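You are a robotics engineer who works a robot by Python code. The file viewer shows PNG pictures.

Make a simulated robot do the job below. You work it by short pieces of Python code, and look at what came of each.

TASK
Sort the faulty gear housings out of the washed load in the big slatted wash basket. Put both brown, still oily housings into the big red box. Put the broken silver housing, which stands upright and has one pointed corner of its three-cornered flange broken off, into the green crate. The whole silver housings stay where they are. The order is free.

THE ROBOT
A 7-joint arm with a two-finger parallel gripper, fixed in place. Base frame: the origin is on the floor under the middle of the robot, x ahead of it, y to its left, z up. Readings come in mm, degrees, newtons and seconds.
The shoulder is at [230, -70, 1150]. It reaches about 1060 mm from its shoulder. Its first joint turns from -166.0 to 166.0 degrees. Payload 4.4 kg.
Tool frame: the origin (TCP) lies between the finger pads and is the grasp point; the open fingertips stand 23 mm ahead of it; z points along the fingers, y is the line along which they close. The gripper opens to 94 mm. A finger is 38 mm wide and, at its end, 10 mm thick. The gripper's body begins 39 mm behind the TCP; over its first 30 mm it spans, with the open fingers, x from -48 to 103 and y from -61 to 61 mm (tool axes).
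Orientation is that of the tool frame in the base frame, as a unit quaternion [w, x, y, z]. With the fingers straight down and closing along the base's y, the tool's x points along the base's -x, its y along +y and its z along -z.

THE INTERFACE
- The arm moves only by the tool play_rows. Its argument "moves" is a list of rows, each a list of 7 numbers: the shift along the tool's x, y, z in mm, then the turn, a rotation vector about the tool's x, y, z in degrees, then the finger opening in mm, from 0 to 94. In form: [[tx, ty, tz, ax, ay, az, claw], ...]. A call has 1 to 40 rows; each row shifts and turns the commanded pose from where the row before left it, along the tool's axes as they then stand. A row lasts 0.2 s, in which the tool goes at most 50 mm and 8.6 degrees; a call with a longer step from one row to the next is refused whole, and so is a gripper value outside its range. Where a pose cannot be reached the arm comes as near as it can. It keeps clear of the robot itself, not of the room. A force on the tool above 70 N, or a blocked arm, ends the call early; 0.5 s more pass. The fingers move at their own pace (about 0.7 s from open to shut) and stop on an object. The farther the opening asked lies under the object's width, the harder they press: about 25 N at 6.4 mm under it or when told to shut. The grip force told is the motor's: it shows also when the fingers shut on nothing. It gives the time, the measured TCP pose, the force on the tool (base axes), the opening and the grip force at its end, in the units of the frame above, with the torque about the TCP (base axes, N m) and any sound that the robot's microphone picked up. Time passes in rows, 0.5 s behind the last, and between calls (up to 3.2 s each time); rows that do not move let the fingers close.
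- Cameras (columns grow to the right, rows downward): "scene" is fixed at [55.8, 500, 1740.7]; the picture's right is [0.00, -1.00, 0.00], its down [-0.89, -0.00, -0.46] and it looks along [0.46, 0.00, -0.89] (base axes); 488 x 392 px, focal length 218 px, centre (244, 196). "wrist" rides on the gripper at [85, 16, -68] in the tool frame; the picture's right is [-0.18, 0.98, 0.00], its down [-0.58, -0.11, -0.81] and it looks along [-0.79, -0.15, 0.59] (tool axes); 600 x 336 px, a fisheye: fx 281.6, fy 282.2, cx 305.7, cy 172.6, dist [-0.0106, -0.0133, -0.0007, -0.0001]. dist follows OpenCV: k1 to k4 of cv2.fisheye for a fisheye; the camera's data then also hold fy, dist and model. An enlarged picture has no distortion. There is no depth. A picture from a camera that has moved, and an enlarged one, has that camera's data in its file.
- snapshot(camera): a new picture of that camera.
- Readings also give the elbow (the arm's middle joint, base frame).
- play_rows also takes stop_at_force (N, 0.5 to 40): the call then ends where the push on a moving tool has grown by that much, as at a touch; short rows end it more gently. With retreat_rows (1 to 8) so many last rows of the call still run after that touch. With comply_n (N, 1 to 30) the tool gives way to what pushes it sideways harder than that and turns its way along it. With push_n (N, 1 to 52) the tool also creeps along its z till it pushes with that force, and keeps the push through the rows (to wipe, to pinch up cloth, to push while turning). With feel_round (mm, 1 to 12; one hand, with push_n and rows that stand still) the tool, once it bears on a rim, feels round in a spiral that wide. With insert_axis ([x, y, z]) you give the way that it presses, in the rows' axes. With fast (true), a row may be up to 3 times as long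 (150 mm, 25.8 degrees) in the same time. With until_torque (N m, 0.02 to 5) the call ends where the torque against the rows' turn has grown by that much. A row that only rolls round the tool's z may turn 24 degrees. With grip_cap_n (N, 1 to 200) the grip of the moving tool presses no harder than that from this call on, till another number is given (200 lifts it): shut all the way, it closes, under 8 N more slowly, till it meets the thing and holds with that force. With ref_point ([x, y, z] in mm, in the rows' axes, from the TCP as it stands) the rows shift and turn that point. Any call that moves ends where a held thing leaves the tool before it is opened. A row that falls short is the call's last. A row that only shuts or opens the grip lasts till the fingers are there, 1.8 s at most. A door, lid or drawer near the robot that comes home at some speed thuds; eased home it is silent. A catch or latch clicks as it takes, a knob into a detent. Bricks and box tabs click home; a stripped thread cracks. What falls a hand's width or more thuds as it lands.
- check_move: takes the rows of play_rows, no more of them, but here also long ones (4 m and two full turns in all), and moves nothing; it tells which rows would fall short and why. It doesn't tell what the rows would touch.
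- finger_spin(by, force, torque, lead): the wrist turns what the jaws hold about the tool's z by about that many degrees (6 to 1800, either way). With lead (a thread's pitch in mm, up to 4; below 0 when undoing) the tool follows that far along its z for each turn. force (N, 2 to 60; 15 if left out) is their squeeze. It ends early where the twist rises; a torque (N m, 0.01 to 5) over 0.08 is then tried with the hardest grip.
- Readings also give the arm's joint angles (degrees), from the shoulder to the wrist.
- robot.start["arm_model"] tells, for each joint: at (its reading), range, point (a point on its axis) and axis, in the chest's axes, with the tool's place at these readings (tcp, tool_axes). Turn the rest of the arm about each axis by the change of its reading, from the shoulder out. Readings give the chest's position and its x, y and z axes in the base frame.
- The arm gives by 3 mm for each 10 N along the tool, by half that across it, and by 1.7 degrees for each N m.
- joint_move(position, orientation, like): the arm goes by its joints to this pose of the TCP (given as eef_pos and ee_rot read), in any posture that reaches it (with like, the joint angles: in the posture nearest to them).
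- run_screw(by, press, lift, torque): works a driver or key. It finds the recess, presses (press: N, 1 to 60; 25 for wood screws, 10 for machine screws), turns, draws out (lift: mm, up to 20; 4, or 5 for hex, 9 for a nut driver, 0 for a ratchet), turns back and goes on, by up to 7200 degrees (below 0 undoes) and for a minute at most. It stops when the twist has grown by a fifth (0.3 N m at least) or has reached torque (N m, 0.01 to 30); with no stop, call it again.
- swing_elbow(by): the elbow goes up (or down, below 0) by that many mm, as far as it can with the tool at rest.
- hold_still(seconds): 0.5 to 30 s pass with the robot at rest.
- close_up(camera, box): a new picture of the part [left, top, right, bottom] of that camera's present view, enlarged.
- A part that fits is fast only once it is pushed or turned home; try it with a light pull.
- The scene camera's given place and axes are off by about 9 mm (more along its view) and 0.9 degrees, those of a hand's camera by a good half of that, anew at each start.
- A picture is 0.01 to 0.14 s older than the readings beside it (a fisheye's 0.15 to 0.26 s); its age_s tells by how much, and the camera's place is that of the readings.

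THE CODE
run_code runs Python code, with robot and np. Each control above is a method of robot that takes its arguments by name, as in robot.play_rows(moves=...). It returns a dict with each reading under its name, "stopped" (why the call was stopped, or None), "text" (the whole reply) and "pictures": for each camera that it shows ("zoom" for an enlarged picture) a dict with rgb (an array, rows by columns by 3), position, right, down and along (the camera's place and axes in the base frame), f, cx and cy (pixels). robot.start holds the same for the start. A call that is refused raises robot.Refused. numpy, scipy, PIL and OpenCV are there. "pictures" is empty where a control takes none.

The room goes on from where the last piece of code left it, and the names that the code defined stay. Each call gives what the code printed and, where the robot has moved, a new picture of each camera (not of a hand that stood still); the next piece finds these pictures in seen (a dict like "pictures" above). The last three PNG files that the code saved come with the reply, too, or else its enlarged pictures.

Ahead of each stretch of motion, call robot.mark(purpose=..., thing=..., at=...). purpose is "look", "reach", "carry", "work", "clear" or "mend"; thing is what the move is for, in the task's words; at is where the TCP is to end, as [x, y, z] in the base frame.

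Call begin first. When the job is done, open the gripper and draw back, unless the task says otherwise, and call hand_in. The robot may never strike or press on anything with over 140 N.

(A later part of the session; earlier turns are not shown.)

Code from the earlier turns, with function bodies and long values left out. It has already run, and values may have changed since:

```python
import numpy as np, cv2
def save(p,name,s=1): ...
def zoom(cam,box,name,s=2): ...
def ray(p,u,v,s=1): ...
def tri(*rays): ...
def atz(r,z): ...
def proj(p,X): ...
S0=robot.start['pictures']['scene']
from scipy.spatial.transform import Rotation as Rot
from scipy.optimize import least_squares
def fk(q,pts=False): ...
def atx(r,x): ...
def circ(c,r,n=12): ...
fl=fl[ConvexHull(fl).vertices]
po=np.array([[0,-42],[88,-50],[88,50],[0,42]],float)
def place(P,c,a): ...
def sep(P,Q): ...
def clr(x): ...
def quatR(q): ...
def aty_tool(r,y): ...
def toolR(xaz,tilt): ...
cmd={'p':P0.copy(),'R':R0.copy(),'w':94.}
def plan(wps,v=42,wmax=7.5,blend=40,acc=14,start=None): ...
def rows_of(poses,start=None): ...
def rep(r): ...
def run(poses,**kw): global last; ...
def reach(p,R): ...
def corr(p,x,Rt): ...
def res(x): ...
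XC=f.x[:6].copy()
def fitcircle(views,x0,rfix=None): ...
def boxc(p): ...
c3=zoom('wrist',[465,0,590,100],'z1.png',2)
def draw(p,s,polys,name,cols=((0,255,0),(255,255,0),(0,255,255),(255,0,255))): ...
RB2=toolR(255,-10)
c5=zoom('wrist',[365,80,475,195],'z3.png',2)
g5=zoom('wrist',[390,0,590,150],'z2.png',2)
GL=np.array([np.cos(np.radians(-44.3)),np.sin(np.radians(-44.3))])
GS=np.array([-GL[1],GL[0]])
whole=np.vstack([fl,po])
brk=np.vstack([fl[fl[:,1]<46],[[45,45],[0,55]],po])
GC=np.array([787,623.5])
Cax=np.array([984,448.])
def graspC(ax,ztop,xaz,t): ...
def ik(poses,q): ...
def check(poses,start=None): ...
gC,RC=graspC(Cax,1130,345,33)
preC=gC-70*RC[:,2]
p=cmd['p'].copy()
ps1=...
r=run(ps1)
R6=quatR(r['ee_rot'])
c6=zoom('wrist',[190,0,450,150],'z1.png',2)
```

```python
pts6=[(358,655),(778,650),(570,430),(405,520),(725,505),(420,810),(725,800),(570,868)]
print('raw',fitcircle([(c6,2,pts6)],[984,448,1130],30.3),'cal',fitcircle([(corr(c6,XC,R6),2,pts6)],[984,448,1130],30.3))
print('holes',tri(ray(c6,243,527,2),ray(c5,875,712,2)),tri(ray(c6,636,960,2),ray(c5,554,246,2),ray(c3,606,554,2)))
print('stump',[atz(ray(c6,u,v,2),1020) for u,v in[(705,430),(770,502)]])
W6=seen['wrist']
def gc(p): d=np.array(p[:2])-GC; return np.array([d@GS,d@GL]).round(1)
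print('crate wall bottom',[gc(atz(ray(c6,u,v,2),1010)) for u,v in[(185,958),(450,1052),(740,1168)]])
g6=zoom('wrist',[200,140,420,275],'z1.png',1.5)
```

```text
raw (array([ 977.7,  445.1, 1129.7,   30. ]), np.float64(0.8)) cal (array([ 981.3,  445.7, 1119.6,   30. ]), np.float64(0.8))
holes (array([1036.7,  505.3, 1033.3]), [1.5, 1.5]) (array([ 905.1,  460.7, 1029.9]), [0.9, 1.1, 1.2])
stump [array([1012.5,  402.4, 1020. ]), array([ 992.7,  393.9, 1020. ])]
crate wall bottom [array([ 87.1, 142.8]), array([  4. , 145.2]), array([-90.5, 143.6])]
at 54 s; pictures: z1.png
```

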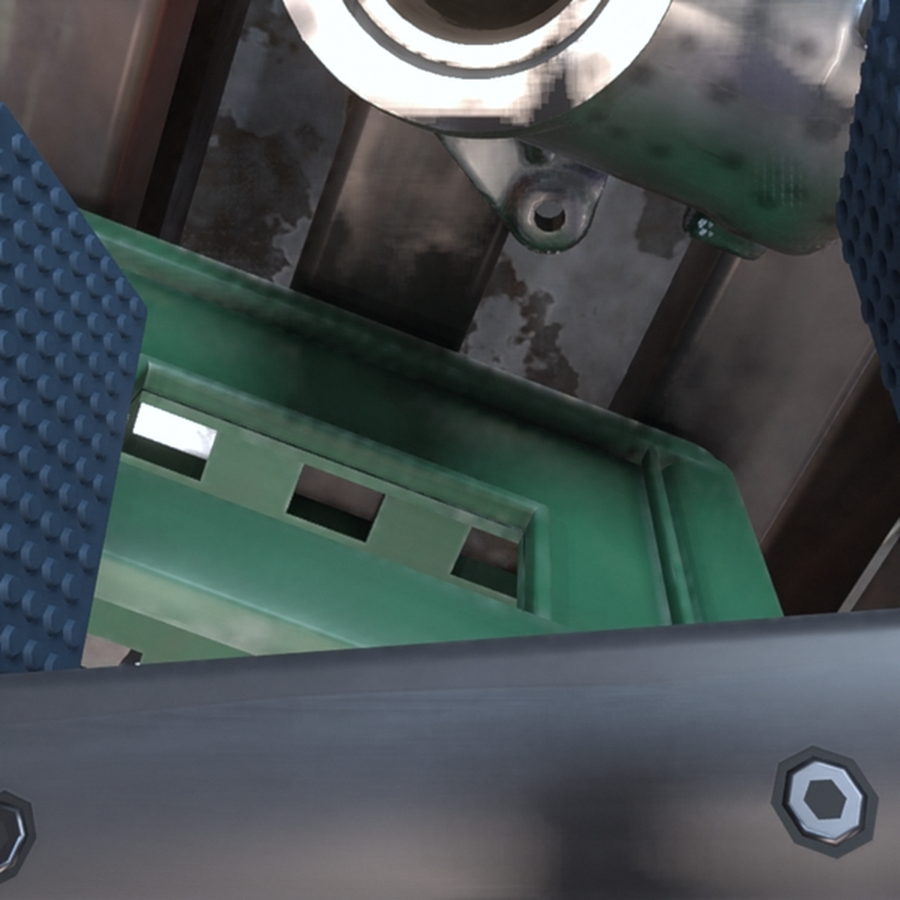

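```python
gC=np.array([981.0,446.0,1127.0])
r=run(plan([(gC,RC,82)],v=20,acc=12),stop_at_force=4)
c7=zoom('wrist',[170,40,470,260],'z1.png',1.5)
if not r['stopped']:
    p=cmd['p'].copy();R=cmd['R'].copy()
    r=run([(p,R,0)]);gCm=np.array(r['eef_pos'])
    c8=zoom('wrist',[170,40,470,260],'z2.png',1.5)
    if 56<r['width']<62:
        robot.mark(purpose='carry',thing='broken silver housing to the green crate',at=[792,638,1136])
        r=run([(p+[0,0,z],R,0) for z in(1.5,3.5,6,9,11,12,12)])
        c9=zoom('wrist',[170,40,470,260],'z3.png',1.5)
```

```text
{'stopped': None, 'time': 56.9, 'eef_pos': [979.0, 445.9, 1127.2], 'ft_force': [0.6, 0.3, 0.3], 'torque': [-0.03, 0.05, 0.01], 'width': 82.3, 'grasp_force': 0.2, 'joint angles': [-31.5, 65.4, 26.9, 38.1, -56.3, 67.4, -108.0], 'elbow': [594.1, 174.1, 1311.2]}
  > joints allow a turn about the tool's z of: [290.0, -60.0]
  err [-2.  -0.1  0.2] [-0.2 -0.3 -0.2]
{'stopped': None, 'time': 58.6, 'eef_pos': [978.4, 447.2, 1125.2], 'ft_force': [-2.0, 2.4, -0.4], 'torque': [0.08, 0.02, -0.01], 'width': 60.6, 'grasp_force': 24.6, 'joint angles': [-31.4, 65.2, 26.8, 38.6, -56.3, 66.8, -107.7], 'elbow': [598.8, 176.3, 1310.6]}
  > mean force: [-0.56, 0.44, 0.02]
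  > joints allow a turn about the tool's z of: [290.0, -60.0]
  err [-2.6  1.2 -1.8] [ 0.2  0.  -0.2]
{'stopped': None, 'time': 60.2, 'eef_pos': [979.6, 445.7, 1137.0], 'ft_force': [-0.5, -1.3, -11.7], 'torque': [0.08, -0.01, -0.01], 'width': 59.8, 'grasp_force': 23.3, 'joint angles': [-31.4, 64.6, 26.9, 38.1, -56.0, 67.6, -108.4], 'elbow': [593.5, 176.0, 1313.9]}
  > joints allow a turn about the tool's z of: [290.0, -60.0]
  err [-1.4 -0.3 -2. ] [ 0.1 -0.1 -0.2]
at 60 s; pictures: scene, wrist, z1.png, z2.png, z3.png
```

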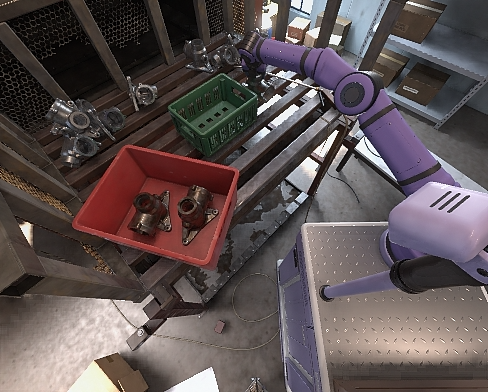

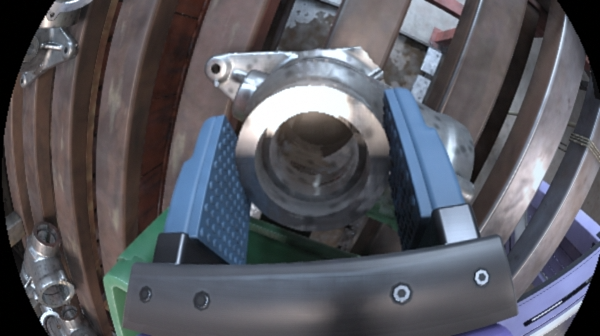

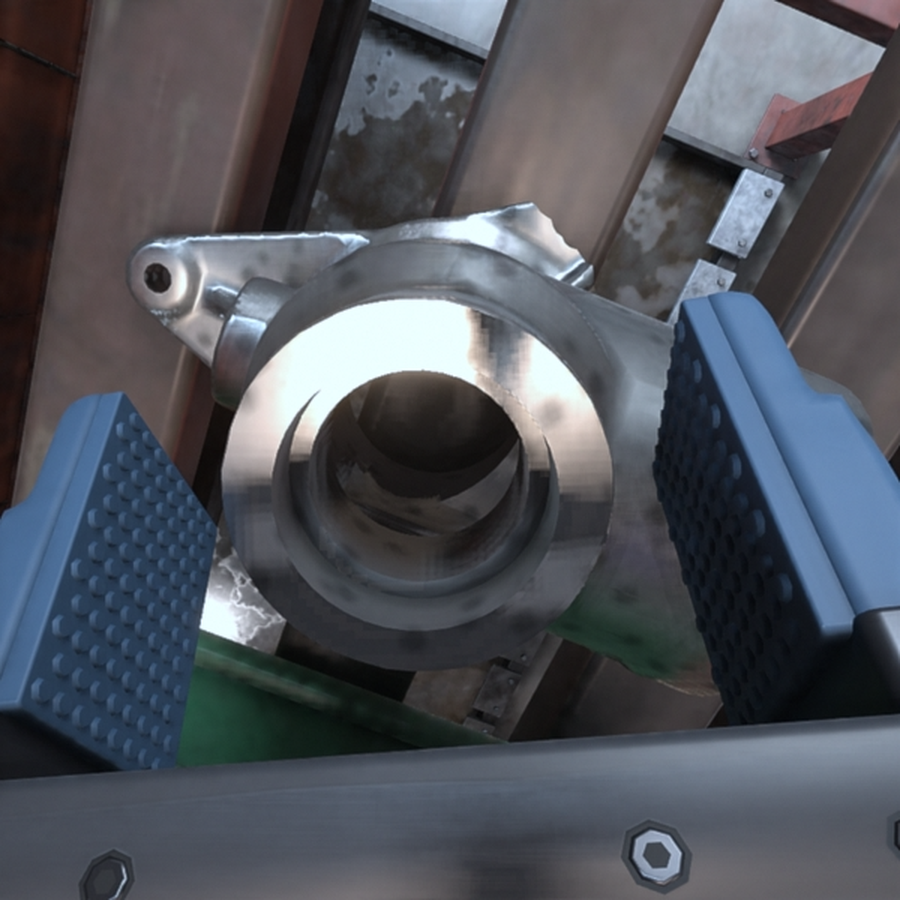

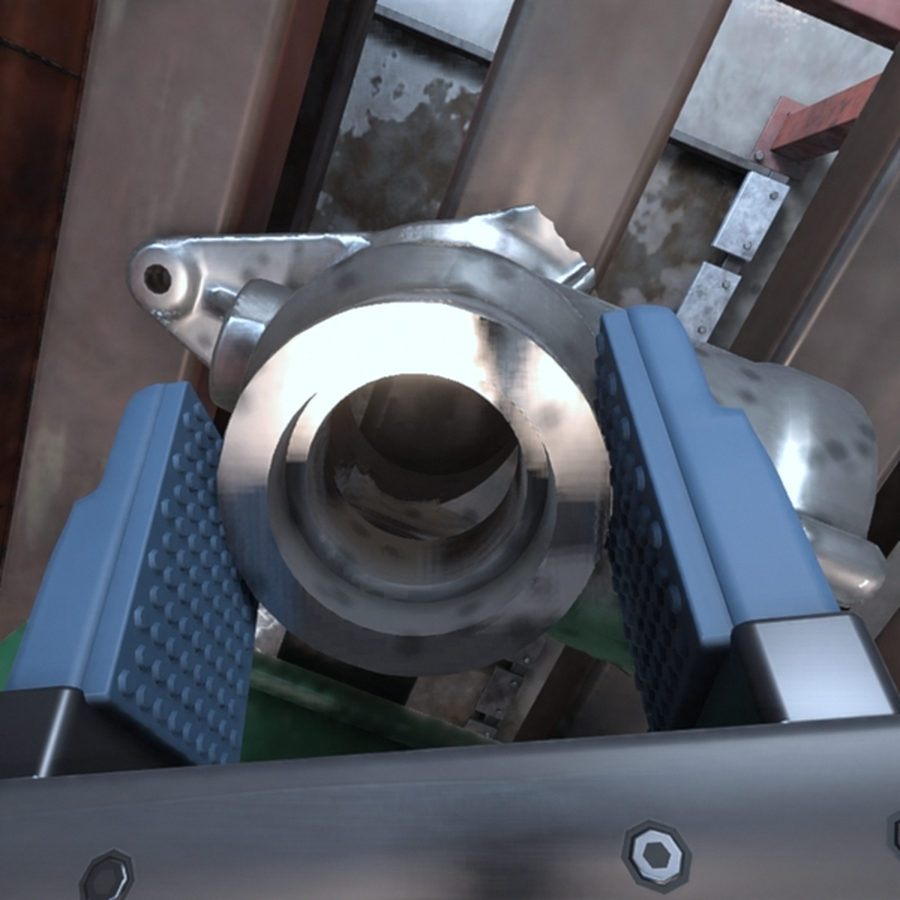

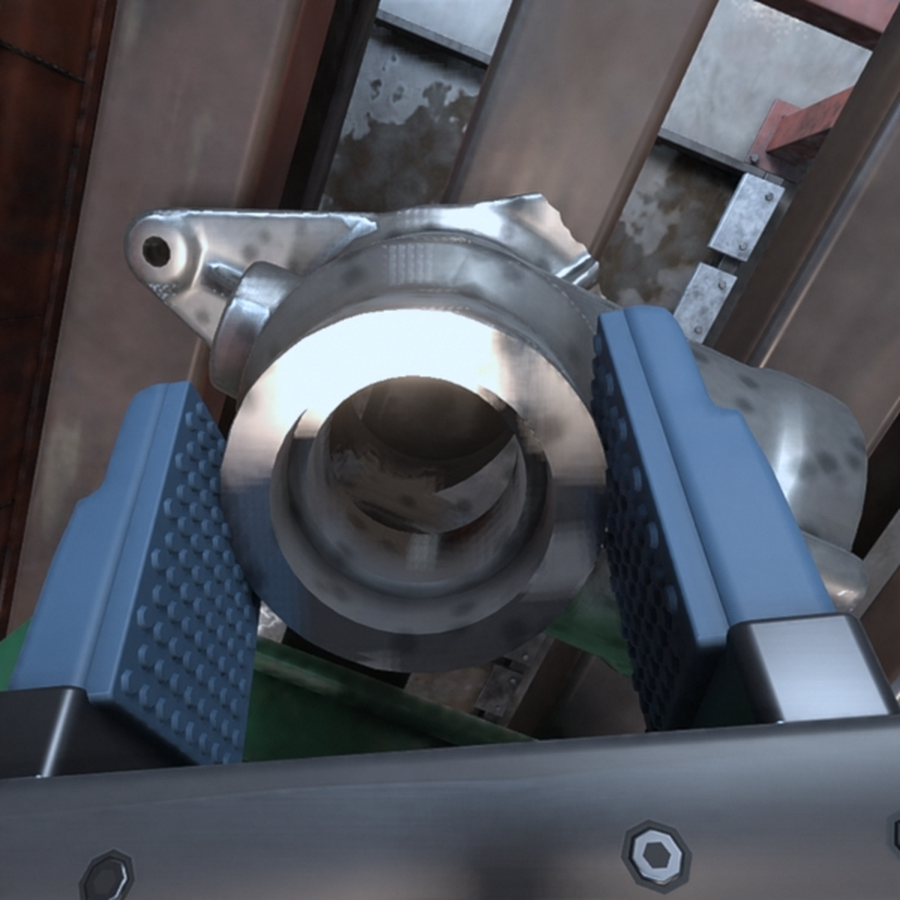

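```python
h=robot.hold_still(seconds=0.8);rep(h)
c10=zoom('wrist',[170,40,470,260],'z1.png',1.5)
s10=zoom('scene',[225,45,295,110],'z2.png')
```

```text
{'stopped': None, 'time': 61.0, 'eef_pos': [979.6, 445.7, 1137.0], 'ft_force': [0.8, 0.0, -12.0], 'torque': [0.06, -0.01, -0.03], 'width': 59.6, 'grasp_force': 23.5, 'joint angles': [-31.4, 64.6, 26.9, 38.2, -56.0, 67.6, -108.4], 'elbow': [594.7, 171.9, 1316.8]}
  > mean force: [-0.13, 0.01, -11.98]
  err [-1.4 -0.3 -2. ] [ 0.1  0.  -0.1]
at 61 s; pictures: scene, wrist, z1.png, z2.png
```

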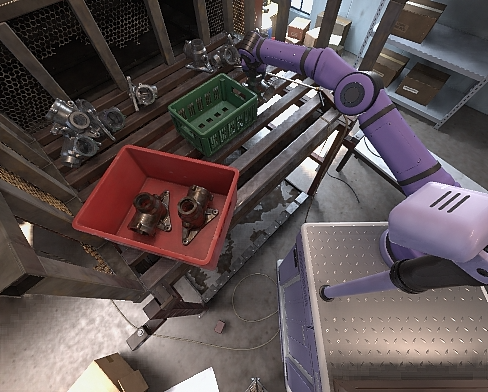

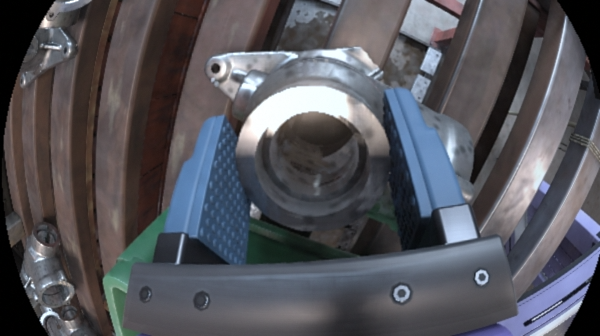

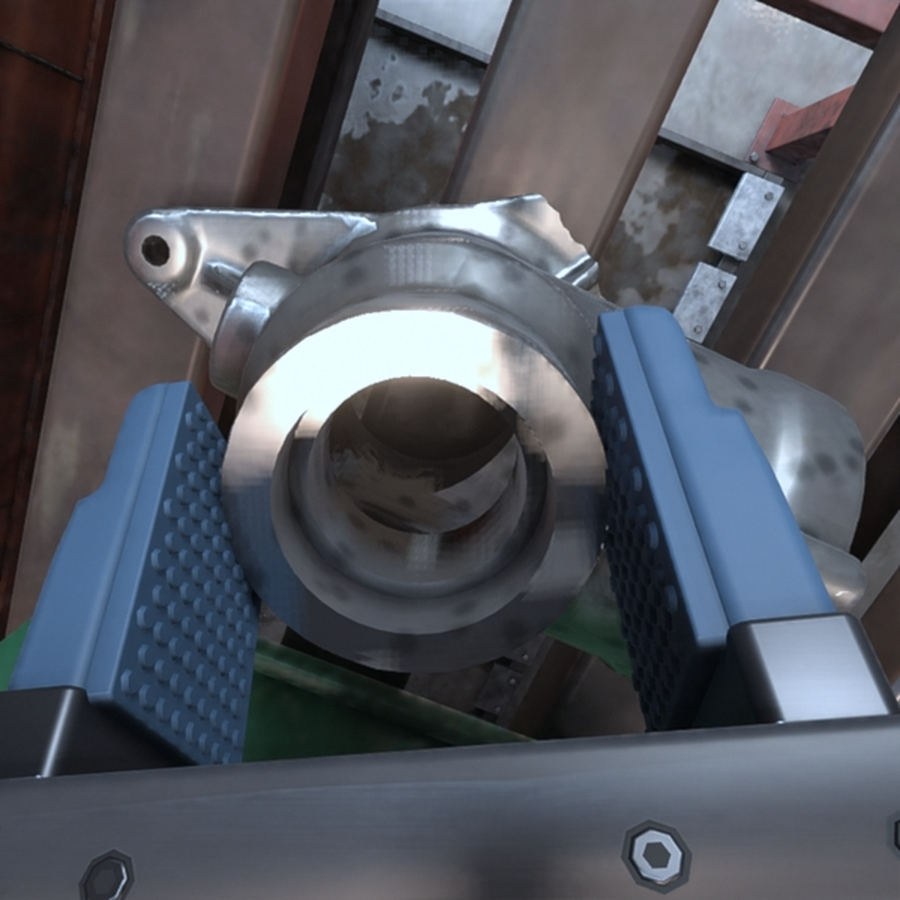

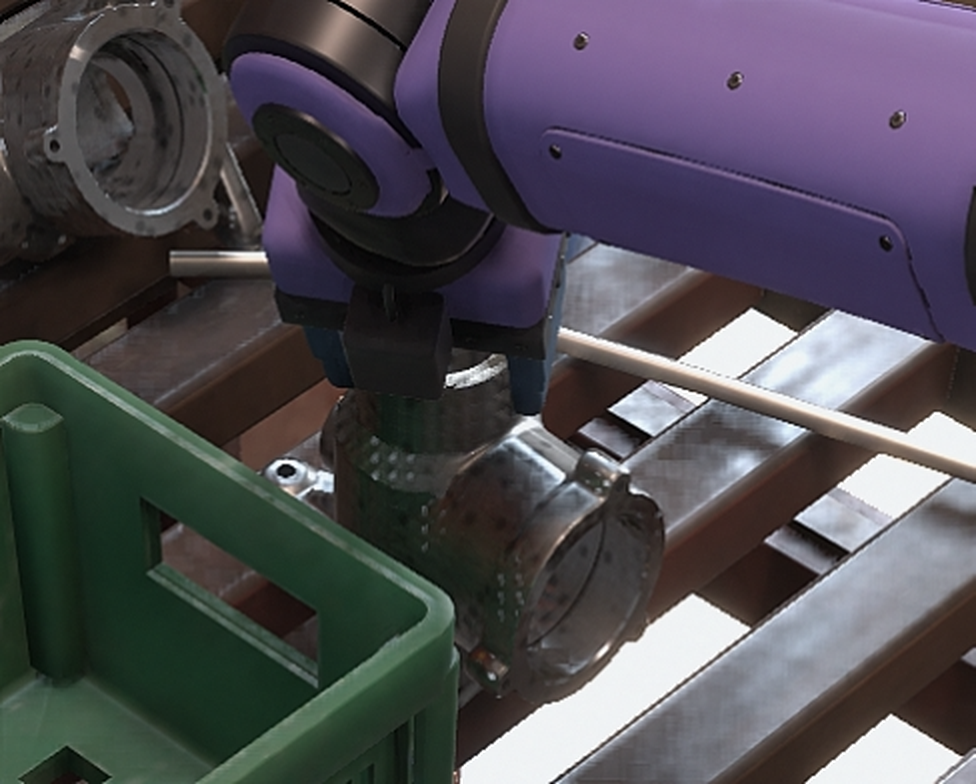

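```python
n8=[(218,485),(611,490),(412,302),(412,676),(275,355),(552,355),(278,622),(550,622)]
n10=[(222,485),(604,490),(412,309),(412,671),(278,360),(548,360),(281,618),(545,618)]
k8=fitcircle([(c8,1.5,n8)],[978,447,1130],30.3);print(k8)
zt=k8[0][2];ctr=k8[0][:3]
feat=[(atz(ray(c8,157,279,1.5),zt-104),(155,251)),(atz(ray(c8,533,206,1.5),zt-110),(540,195)),(atz(ray(c8,594,275,1.5),zt-110),(599,266)),(atz(ray(c8,885,570,1.5),zt-22),(867,580))]
def res(x):
    D=Rot.from_rotvec(np.radians(x[3:])).as_matrix();o=[]
    for X,uv in feat:o+=list((proj(c10,D@(X-ctr)+ctr+x[:3])*1.5-uv)*0.4)
    n=D[:,2];c=ctr+x[:3]
    for u,v in n10:
        oo,d=ray(c10,u,v,1.5);X=oo+d*((c-oo)@n)/(d@n);o.append((np.linalg.norm(X-c)-30.3)*3)
    return o
f2=least_squares(res,np.zeros(6));print(f2.x.round(1),np.abs(f2.fun).max().round(1),'tool axes rot',(RC.T@f2.x[3:]).round(1),'hand moved',(np.array(h['eef_pos'])-gCm).round(1))
D=Rot.from_rotvec(np.radians(f2.x[3:])).as_matrix()
pa=np.degrees(np.arctan2(*(ctr[:2]-feat[0][0][:2])[::-1]))%360;print('port az',pa)
# model points (z from neck top)
bfl=np.vstack([fl[fl[:,1]<40],[[-8,50],[14,58],[32,44]]])
M=np.vstack([np.c_[place(bfl,np.zeros(2),pa),np.full(len(bfl),-120)],np.c_[place(np.array([[87,y] for y in(-48,-30,0,30,48)],float),np.zeros(2),pa),[-68,-100,-110,-100,-68]]])
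Mw=(D@M.T).T+ctr+f2.x[:3];Mt=(RC.T@(Mw-np.array(h['eef_pos'])).T).T
print('lowest',Mw[:,2].min().round(1),'highest flange',Mw[:len(bfl),2].max().round(1))
for xa in(40,45,50,55):
  for t in(33,28):
    Q=(toolR(xa,-t)@Mt.T).T;s=Q[:,:2]@GS;l=Q[:,:2]@GL
    print(xa,t,round(np.ptp(s)),round((s.max()+s.min())/2),round(np.ptp(l)),round((l.max()+l.min())/2),Q[:len(bfl),2].min().round(),Q[:len(bfl),2].max().round())
```

```text
(array([ 978.9,  445.9, 1129.9,   30. ]), np.float64(0.6))
[ 0.6 -2.4 10.6 -0.9 -2.5 -2.7] 2.4 tool axes rot [-1.6  2.6  2.1] hand moved [ 1.2 -1.5 11.8]
port az 226.0651989487164
lowest 1016.6 highest flange 1023.1
40 33 160 -8 182 10 -120.0 -114.0
40 28 155 -15 182 10 -119.0 -113.0
45 33 150 -8 187 8 -120.0 -114.0
45 28 149 -18 187 8 -119.0 -113.0
50 33 142 -11 191 6 -120.0 -114.0
50 28 142 -21 191 6 -119.0 -113.0
55 33 136 -13 194 4 -120.0 -114.0
55 28 136 -23 193 5 -119.0 -113.0
at 61 s; pictures: none, as the robot has not moved
```

```python
RT=toolR(48,-33);tC=np.r_[GC+10*GS-7*GL,1138]
wps=[([976,440,1180],RC,0),([940,412,1300],toolR(8,-33),0),([860,535,1302],toolR(36,-33),0),(np.r_[tC[:2],1300],RT,0),(tC+[0,0,36],RT,0)]
ps=plan(wps,v=26,wmax=5.5,blend=32,acc=4.5)
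def wallgap(p,R):
    Q=(R@Mt.T).T+p;s=abs((Q[:,:2]-GC)@GS);l=abs((Q[:,:2]-GC)@GL)
    ins=np.minimum(95-s,135-l);out=np.maximum(s-108,l-150);hd=np.maximum(np.maximum(ins,out),0)
    return round(float(np.hypot(hd,np.maximum(Q[:,2]-1150,0)).min()))
print(len(ps),[(reach(p,R),wallgap(p,R)) for p,R,w in ps]);print(ik(ps,h['joint angles'])[:,6].round())
c=robot.check_move(moves=rows_of(ps))['text'];print(c)
if 'every row' in c and min(wallgap(p,R) for p,R,w in ps)>=18:
    r=run(ps)
    w11=zoom('wrist',[60,0,540,280],'z1.png',2)
    zG2=zoom('scene',[160,65,270,160],'z2.png')
    c11=zoom('wrist',[170,40,470,260],'z3.png',1.5)
```

```text
28 [(862, 41), (861, 41), (861, 41), (859, 42), (854, 43), (847, 45), (840, 47), (834, 50), (829, 52), (827, 49), (826, 39), (826, 31), (827, 31), (829, 31), (832, 31), (835, 31), (839, 32), (844, 33), (849, 34), (851, 31), (849, 24), (842, 22), (835, 22), (830, 22), (826, 22), (823, 22), (822, 22), (821, 22)]
[-109. -109. -110. -111. -113. -116. -120. -124. -128. -132. -136. -139.
 -142. -146. -149. -152. -154. -155. -157. -158. -158. -156. -155. -153.
 -152. -152. -151. -151.]
every row is in reach
{'stopped': None, 'time': 66.9, 'eef_pos': [787.0, 635.0, 1171.9], 'ft_force': [0.0, 0.3, -12.1], 'torque': [0.03, 0.02, -0.02], 'width': 58.7, 'grasp_force': 25.0, 'joint angles': [-33.4, 58.7, 46.3, 55.1, -54.5, 49.5, -150.4], 'elbow': [559.5, 183.3, 1367.9]}
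  > joints allow a turn about the tool's z of: [360.0, -20.0]
  err [-2.  -0.5 -2.1] [ 0.1 -0.2  0.2]
at 67 s; pictures: scene, wrist, z1.png, z2.png, z3.png
```

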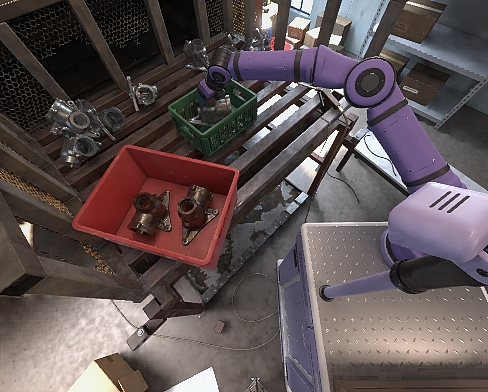

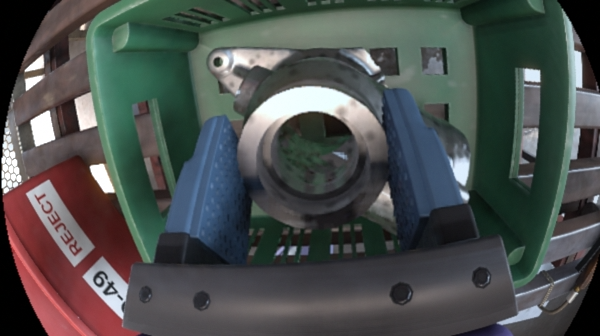

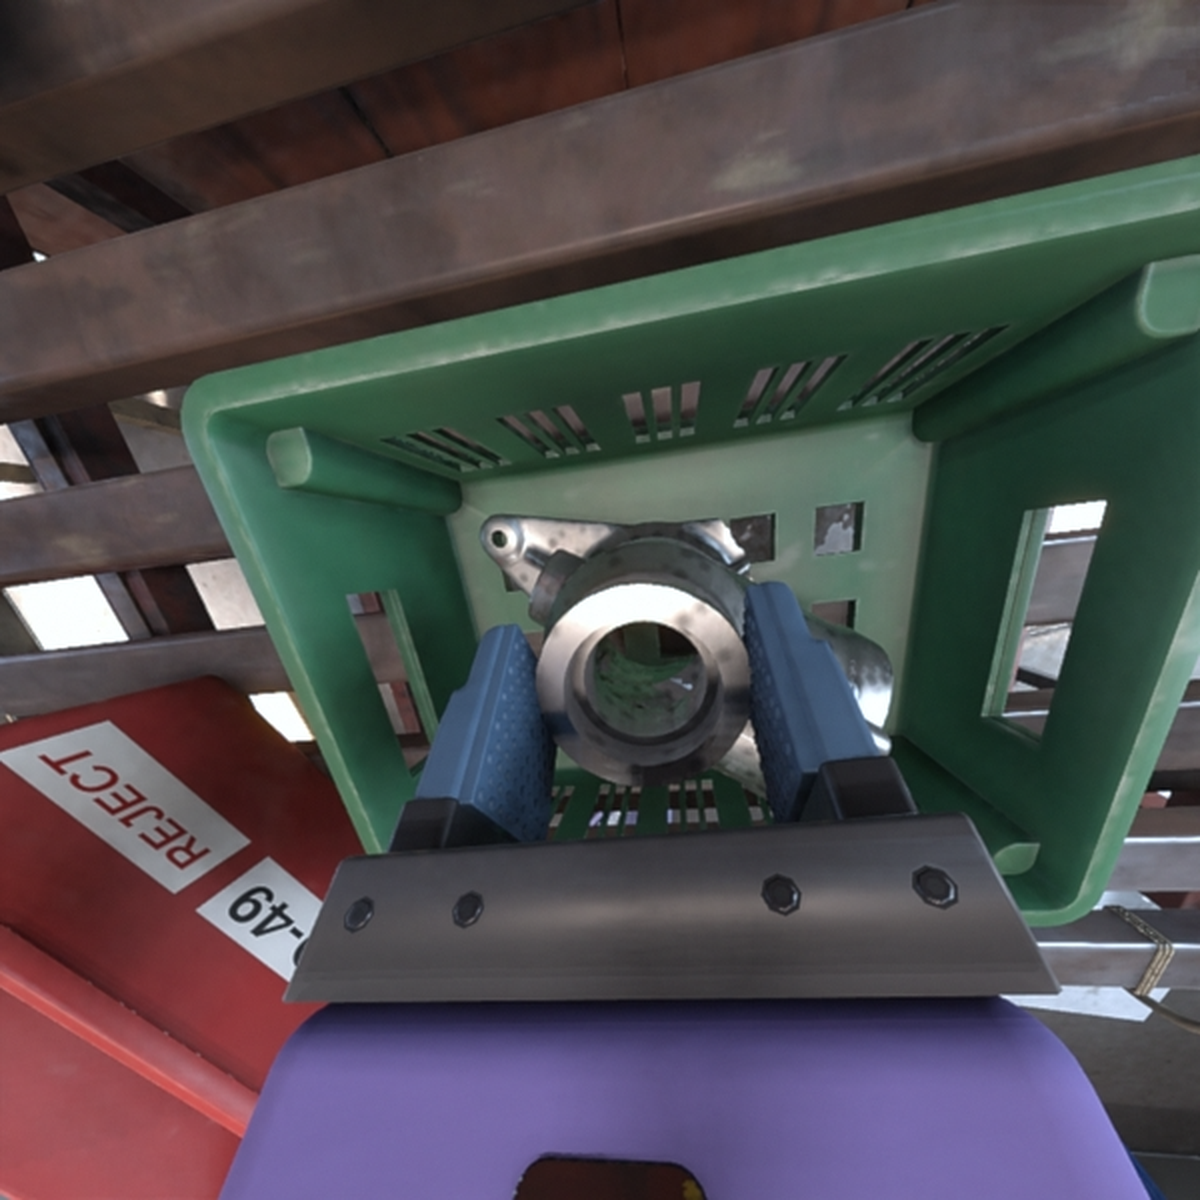

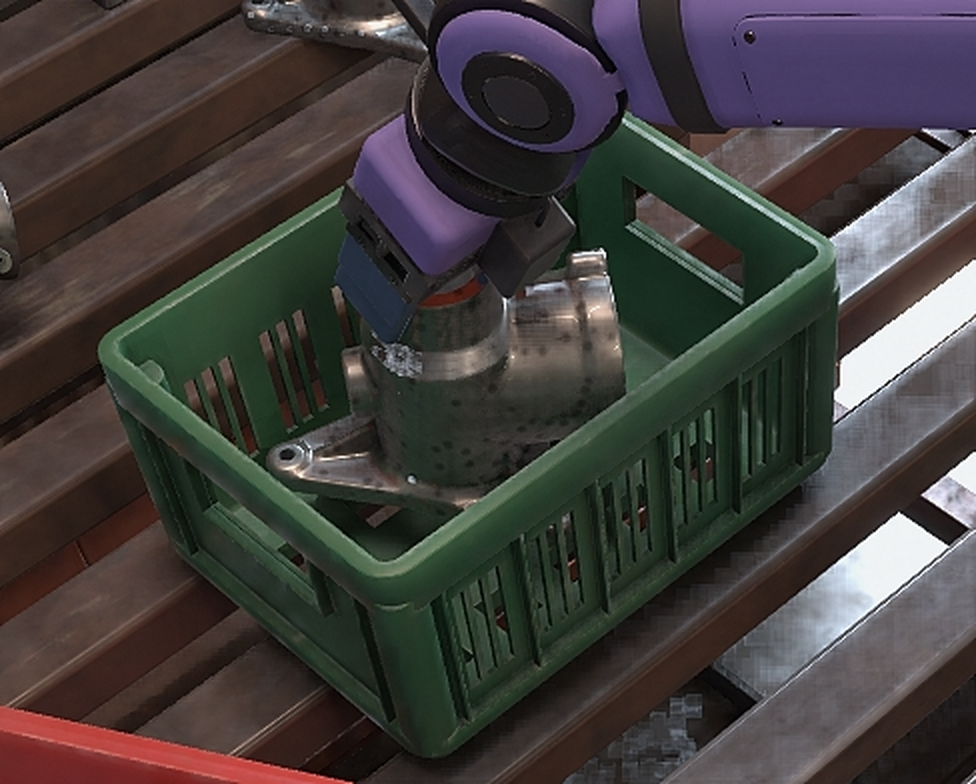

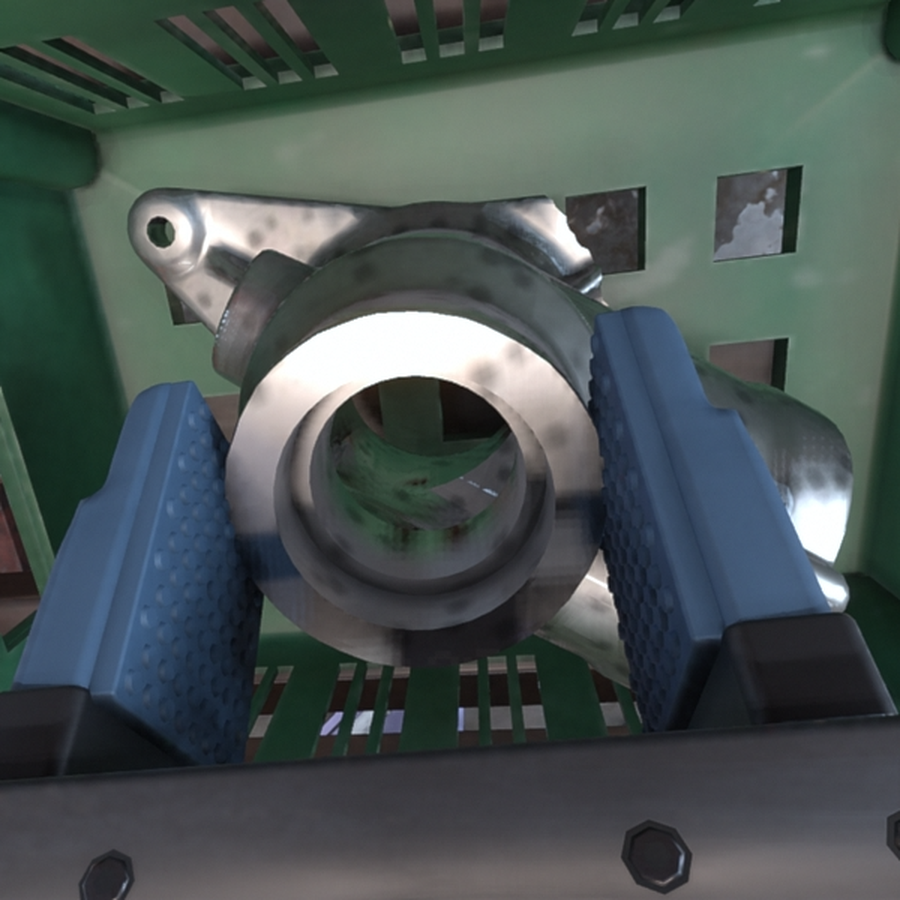

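```python
r=run(plan([(np.r_[tC[:2],1122],RT,0)],v=12,acc=10),stop_at_force=8)
c12=zoom('wrist',[170,40,470,260],'z1.png',1.5)
```

```text
{'stopped': "stopped in row 5: the force on the tool changed by as much as was asked; the commanded pose now lies on the row's line, as far along as the tool got", 'time': 69.2, 'eef_pos': [786.6, 635.7, 1140.3], 'ft_force': [0.5, -0.3, -10.4], 'torque': [0.08, -0.01, 0.0], 'width': 58.7, 'grasp_force': 24.9, 'joint angles': [-33.6, 60.0, 44.8, 56.5, -55.4, 47.1, -149.0], 'elbow': [561.3, 186.1, 1358.7]}
  > joints allow a turn about the tool's z of: [360.0, -20.0]
  > stopped in row 5: the force on the tool changed by as much as was asked; the commanded pose now lies on the row's line, as far along as the tool got
  err [-2.4  0.2 18.3] [ 0.1 -0.5  0.2]
at 69 s; pictures: scene, wrist, z1.png
```

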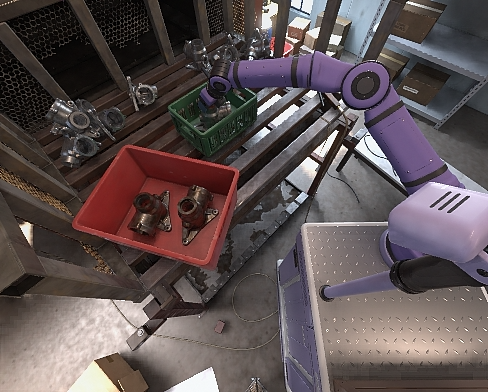

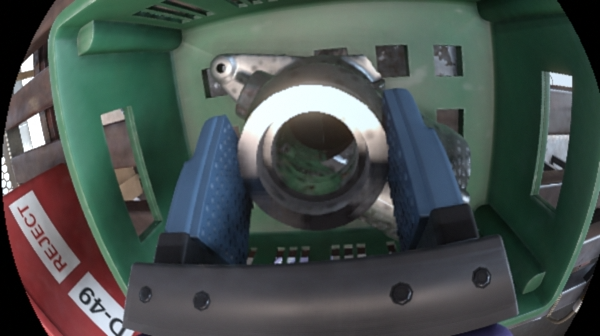

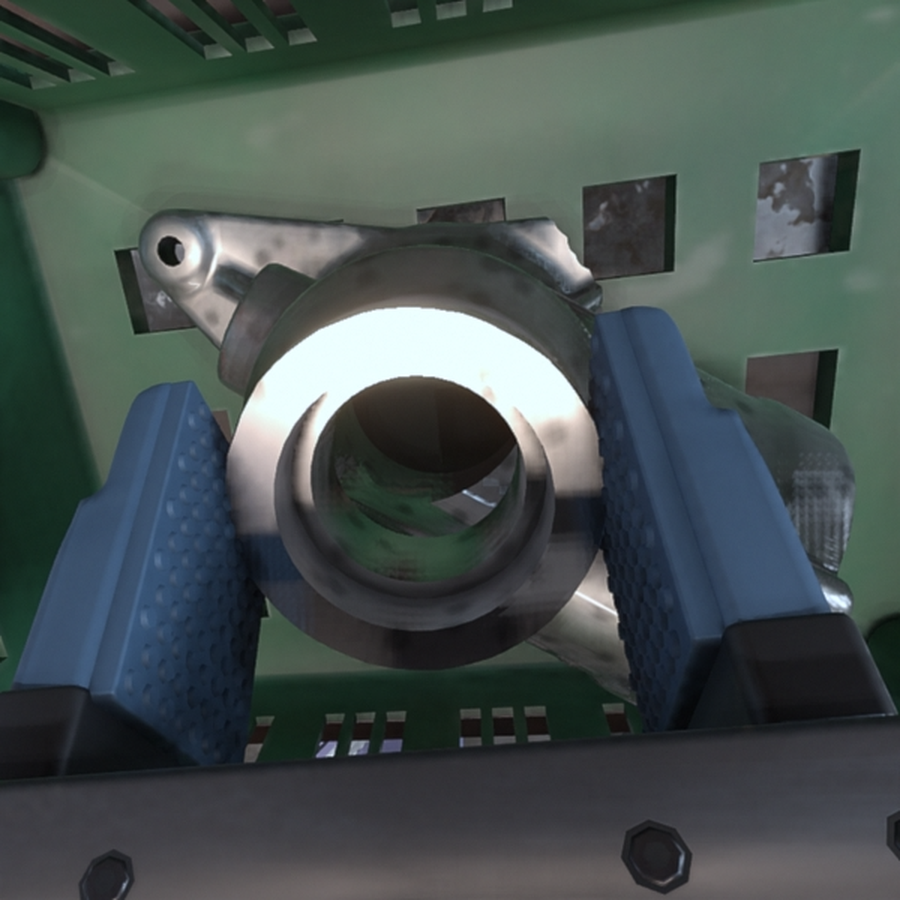

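```python
p=cmd['p'].copy();R=cmd['R'].copy();p[2]-=2
endp=np.array([640,440,1310.])
robot.mark(purpose='clear',thing='broken silver housing',at=[float(x) for x in endp])
r=run([(p,R,0),(p,R,84)])
if r['width']>78:
    ps=plan([(p-75*R[:,2]+[0,0,8],R,88),(endp,toolR(35,-28),94)],v=38,blend=30,acc=10)
    c=robot.check_move(moves=rows_of(ps))['text'];print(c)
    if 'every row' in c:
        r=run(ps)
        zG3=zoom('scene',[160,65,270,160],'z1.png')
        save(seen['scene'],'z2.png',3)
        d=np.abs(seen['scene']['rgb'].astype(int)-S0['rgb'].astype(int)).max(2).clip(0,127).astype(np.uint8)*2
        save(np.dstack([d]*3),'z3.png',2)
```

```text
{'stopped': None, 'time': 70.4, 'eef_pos': [786.5, 636.7, 1136.9], 'ft_force': [-0.7, -0.6, 0.0], 'torque': [-0.01, 0.03, 0.02], 'width': 83.9, 'grasp_force': 0.0, 'joint angles': [-33.5, 59.8, 44.4, 57.4, -55.9, 45.9, -148.1], 'elbow': [563.2, 185.7, 1356.4]}
  > joints allow a turn about the tool's z of: [360.0, -20.0]
  err [-0.1  1.  -1.4] [-0.1  0.5  0. ]
every row is in reach
{'stopped': None, 'time': 73.1, 'eef_pos': [639.9, 438.9, 1309.3], 'ft_force': [0.0, 0.0, 0.3], 'torque': [-0.02, -0.01, 0.0], 'width': 91.9, 'grasp_force': 0.2, 'joint angles': [-15.2, 23.0, 50.8, 96.1, -40.8, 48.1, -133.1], 'elbow': [423.9, 15.1, 1569.5]}
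  > joints allow a turn about the tool's z of: [360.0, -50.0]
  err [-0.1 -1.1 -0.7] [-0.2  0.7 -0.1]
at 73 s; pictures: scene, wrist, z1.png, z2.png, z3.png
```

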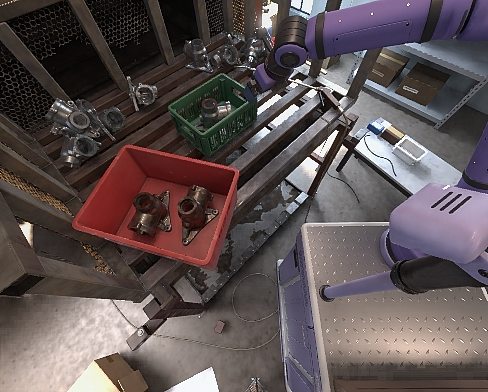

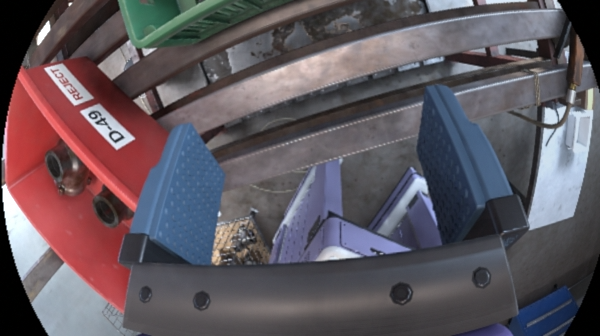

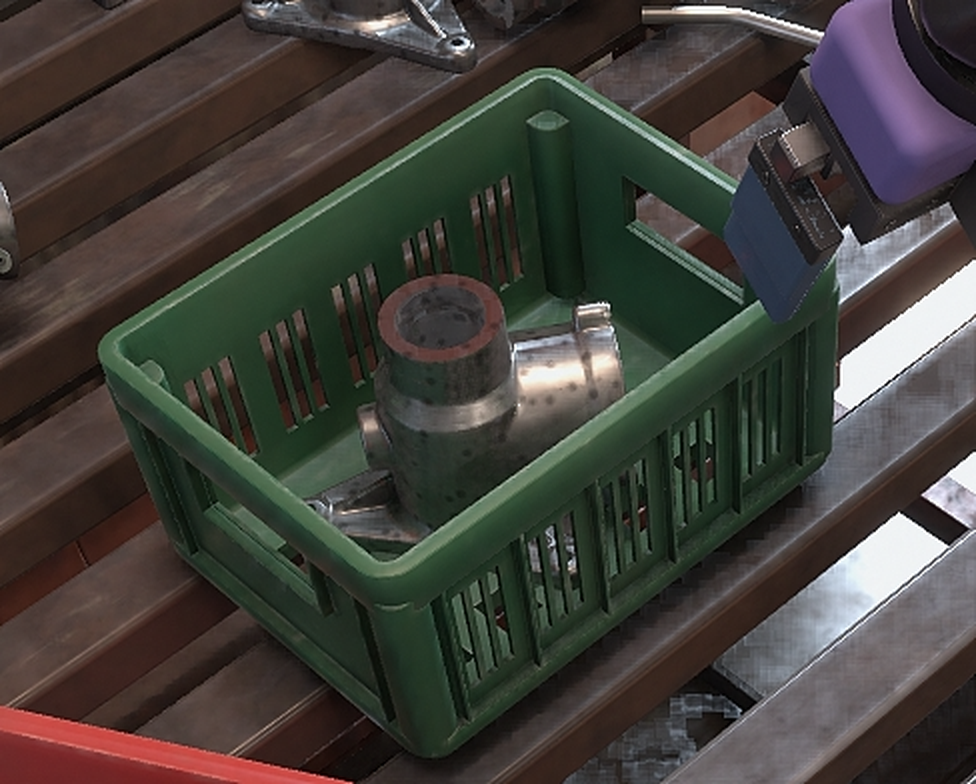

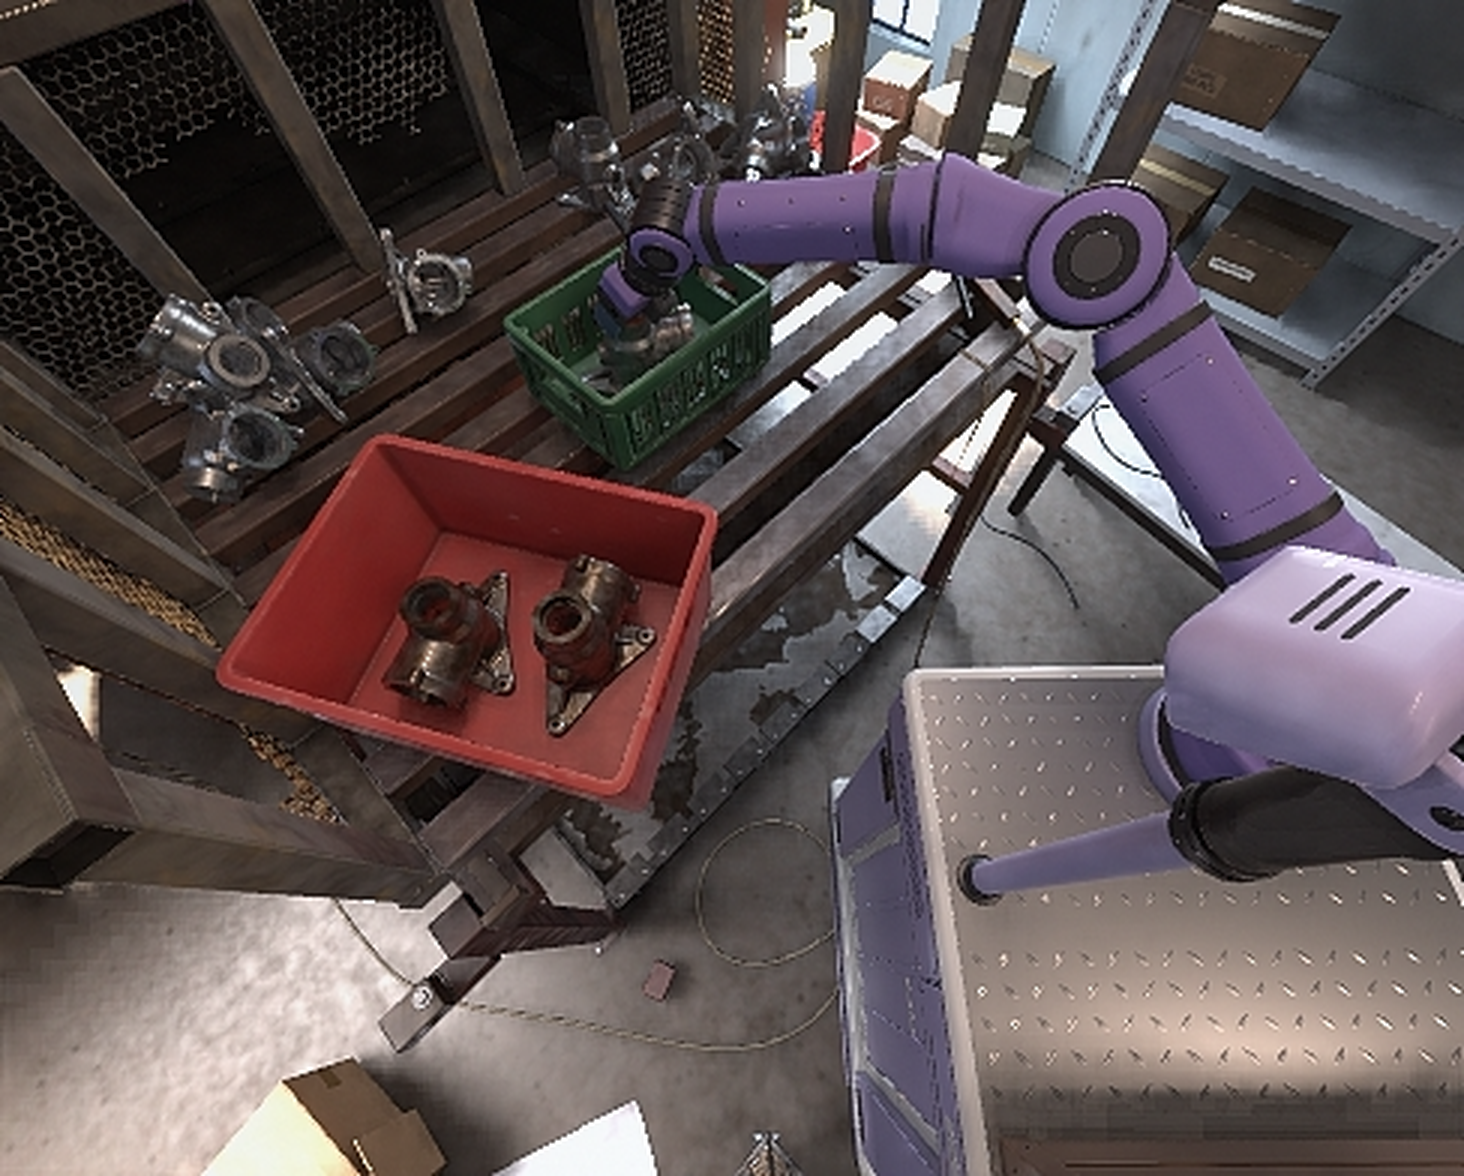

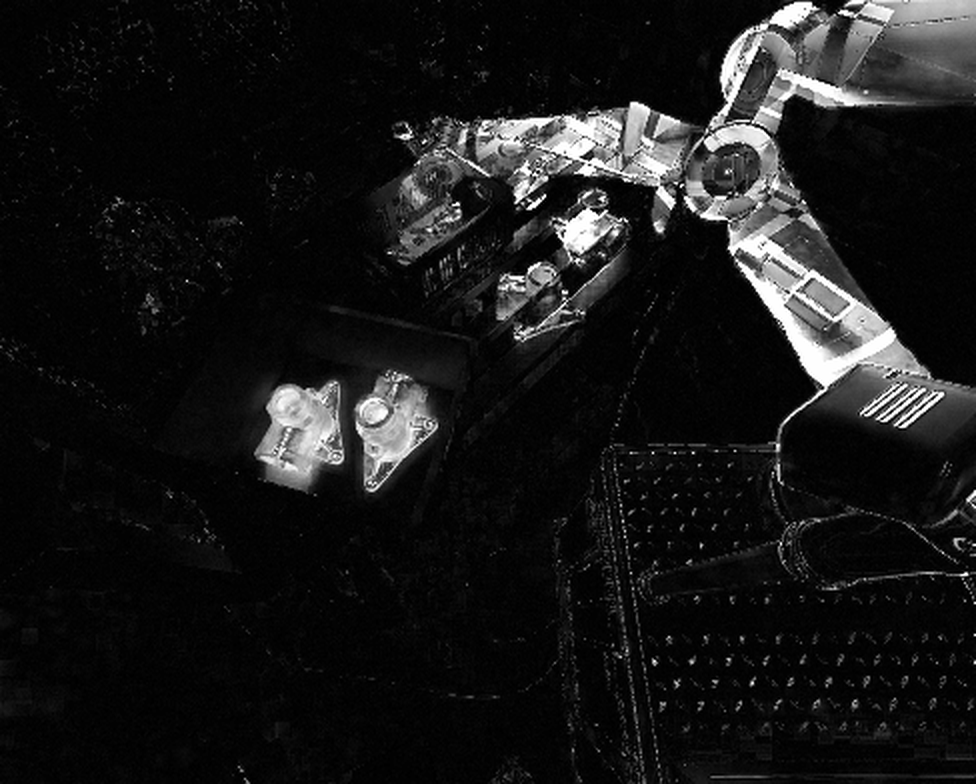

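Request:
hand_in()

```text
Handed in.
```

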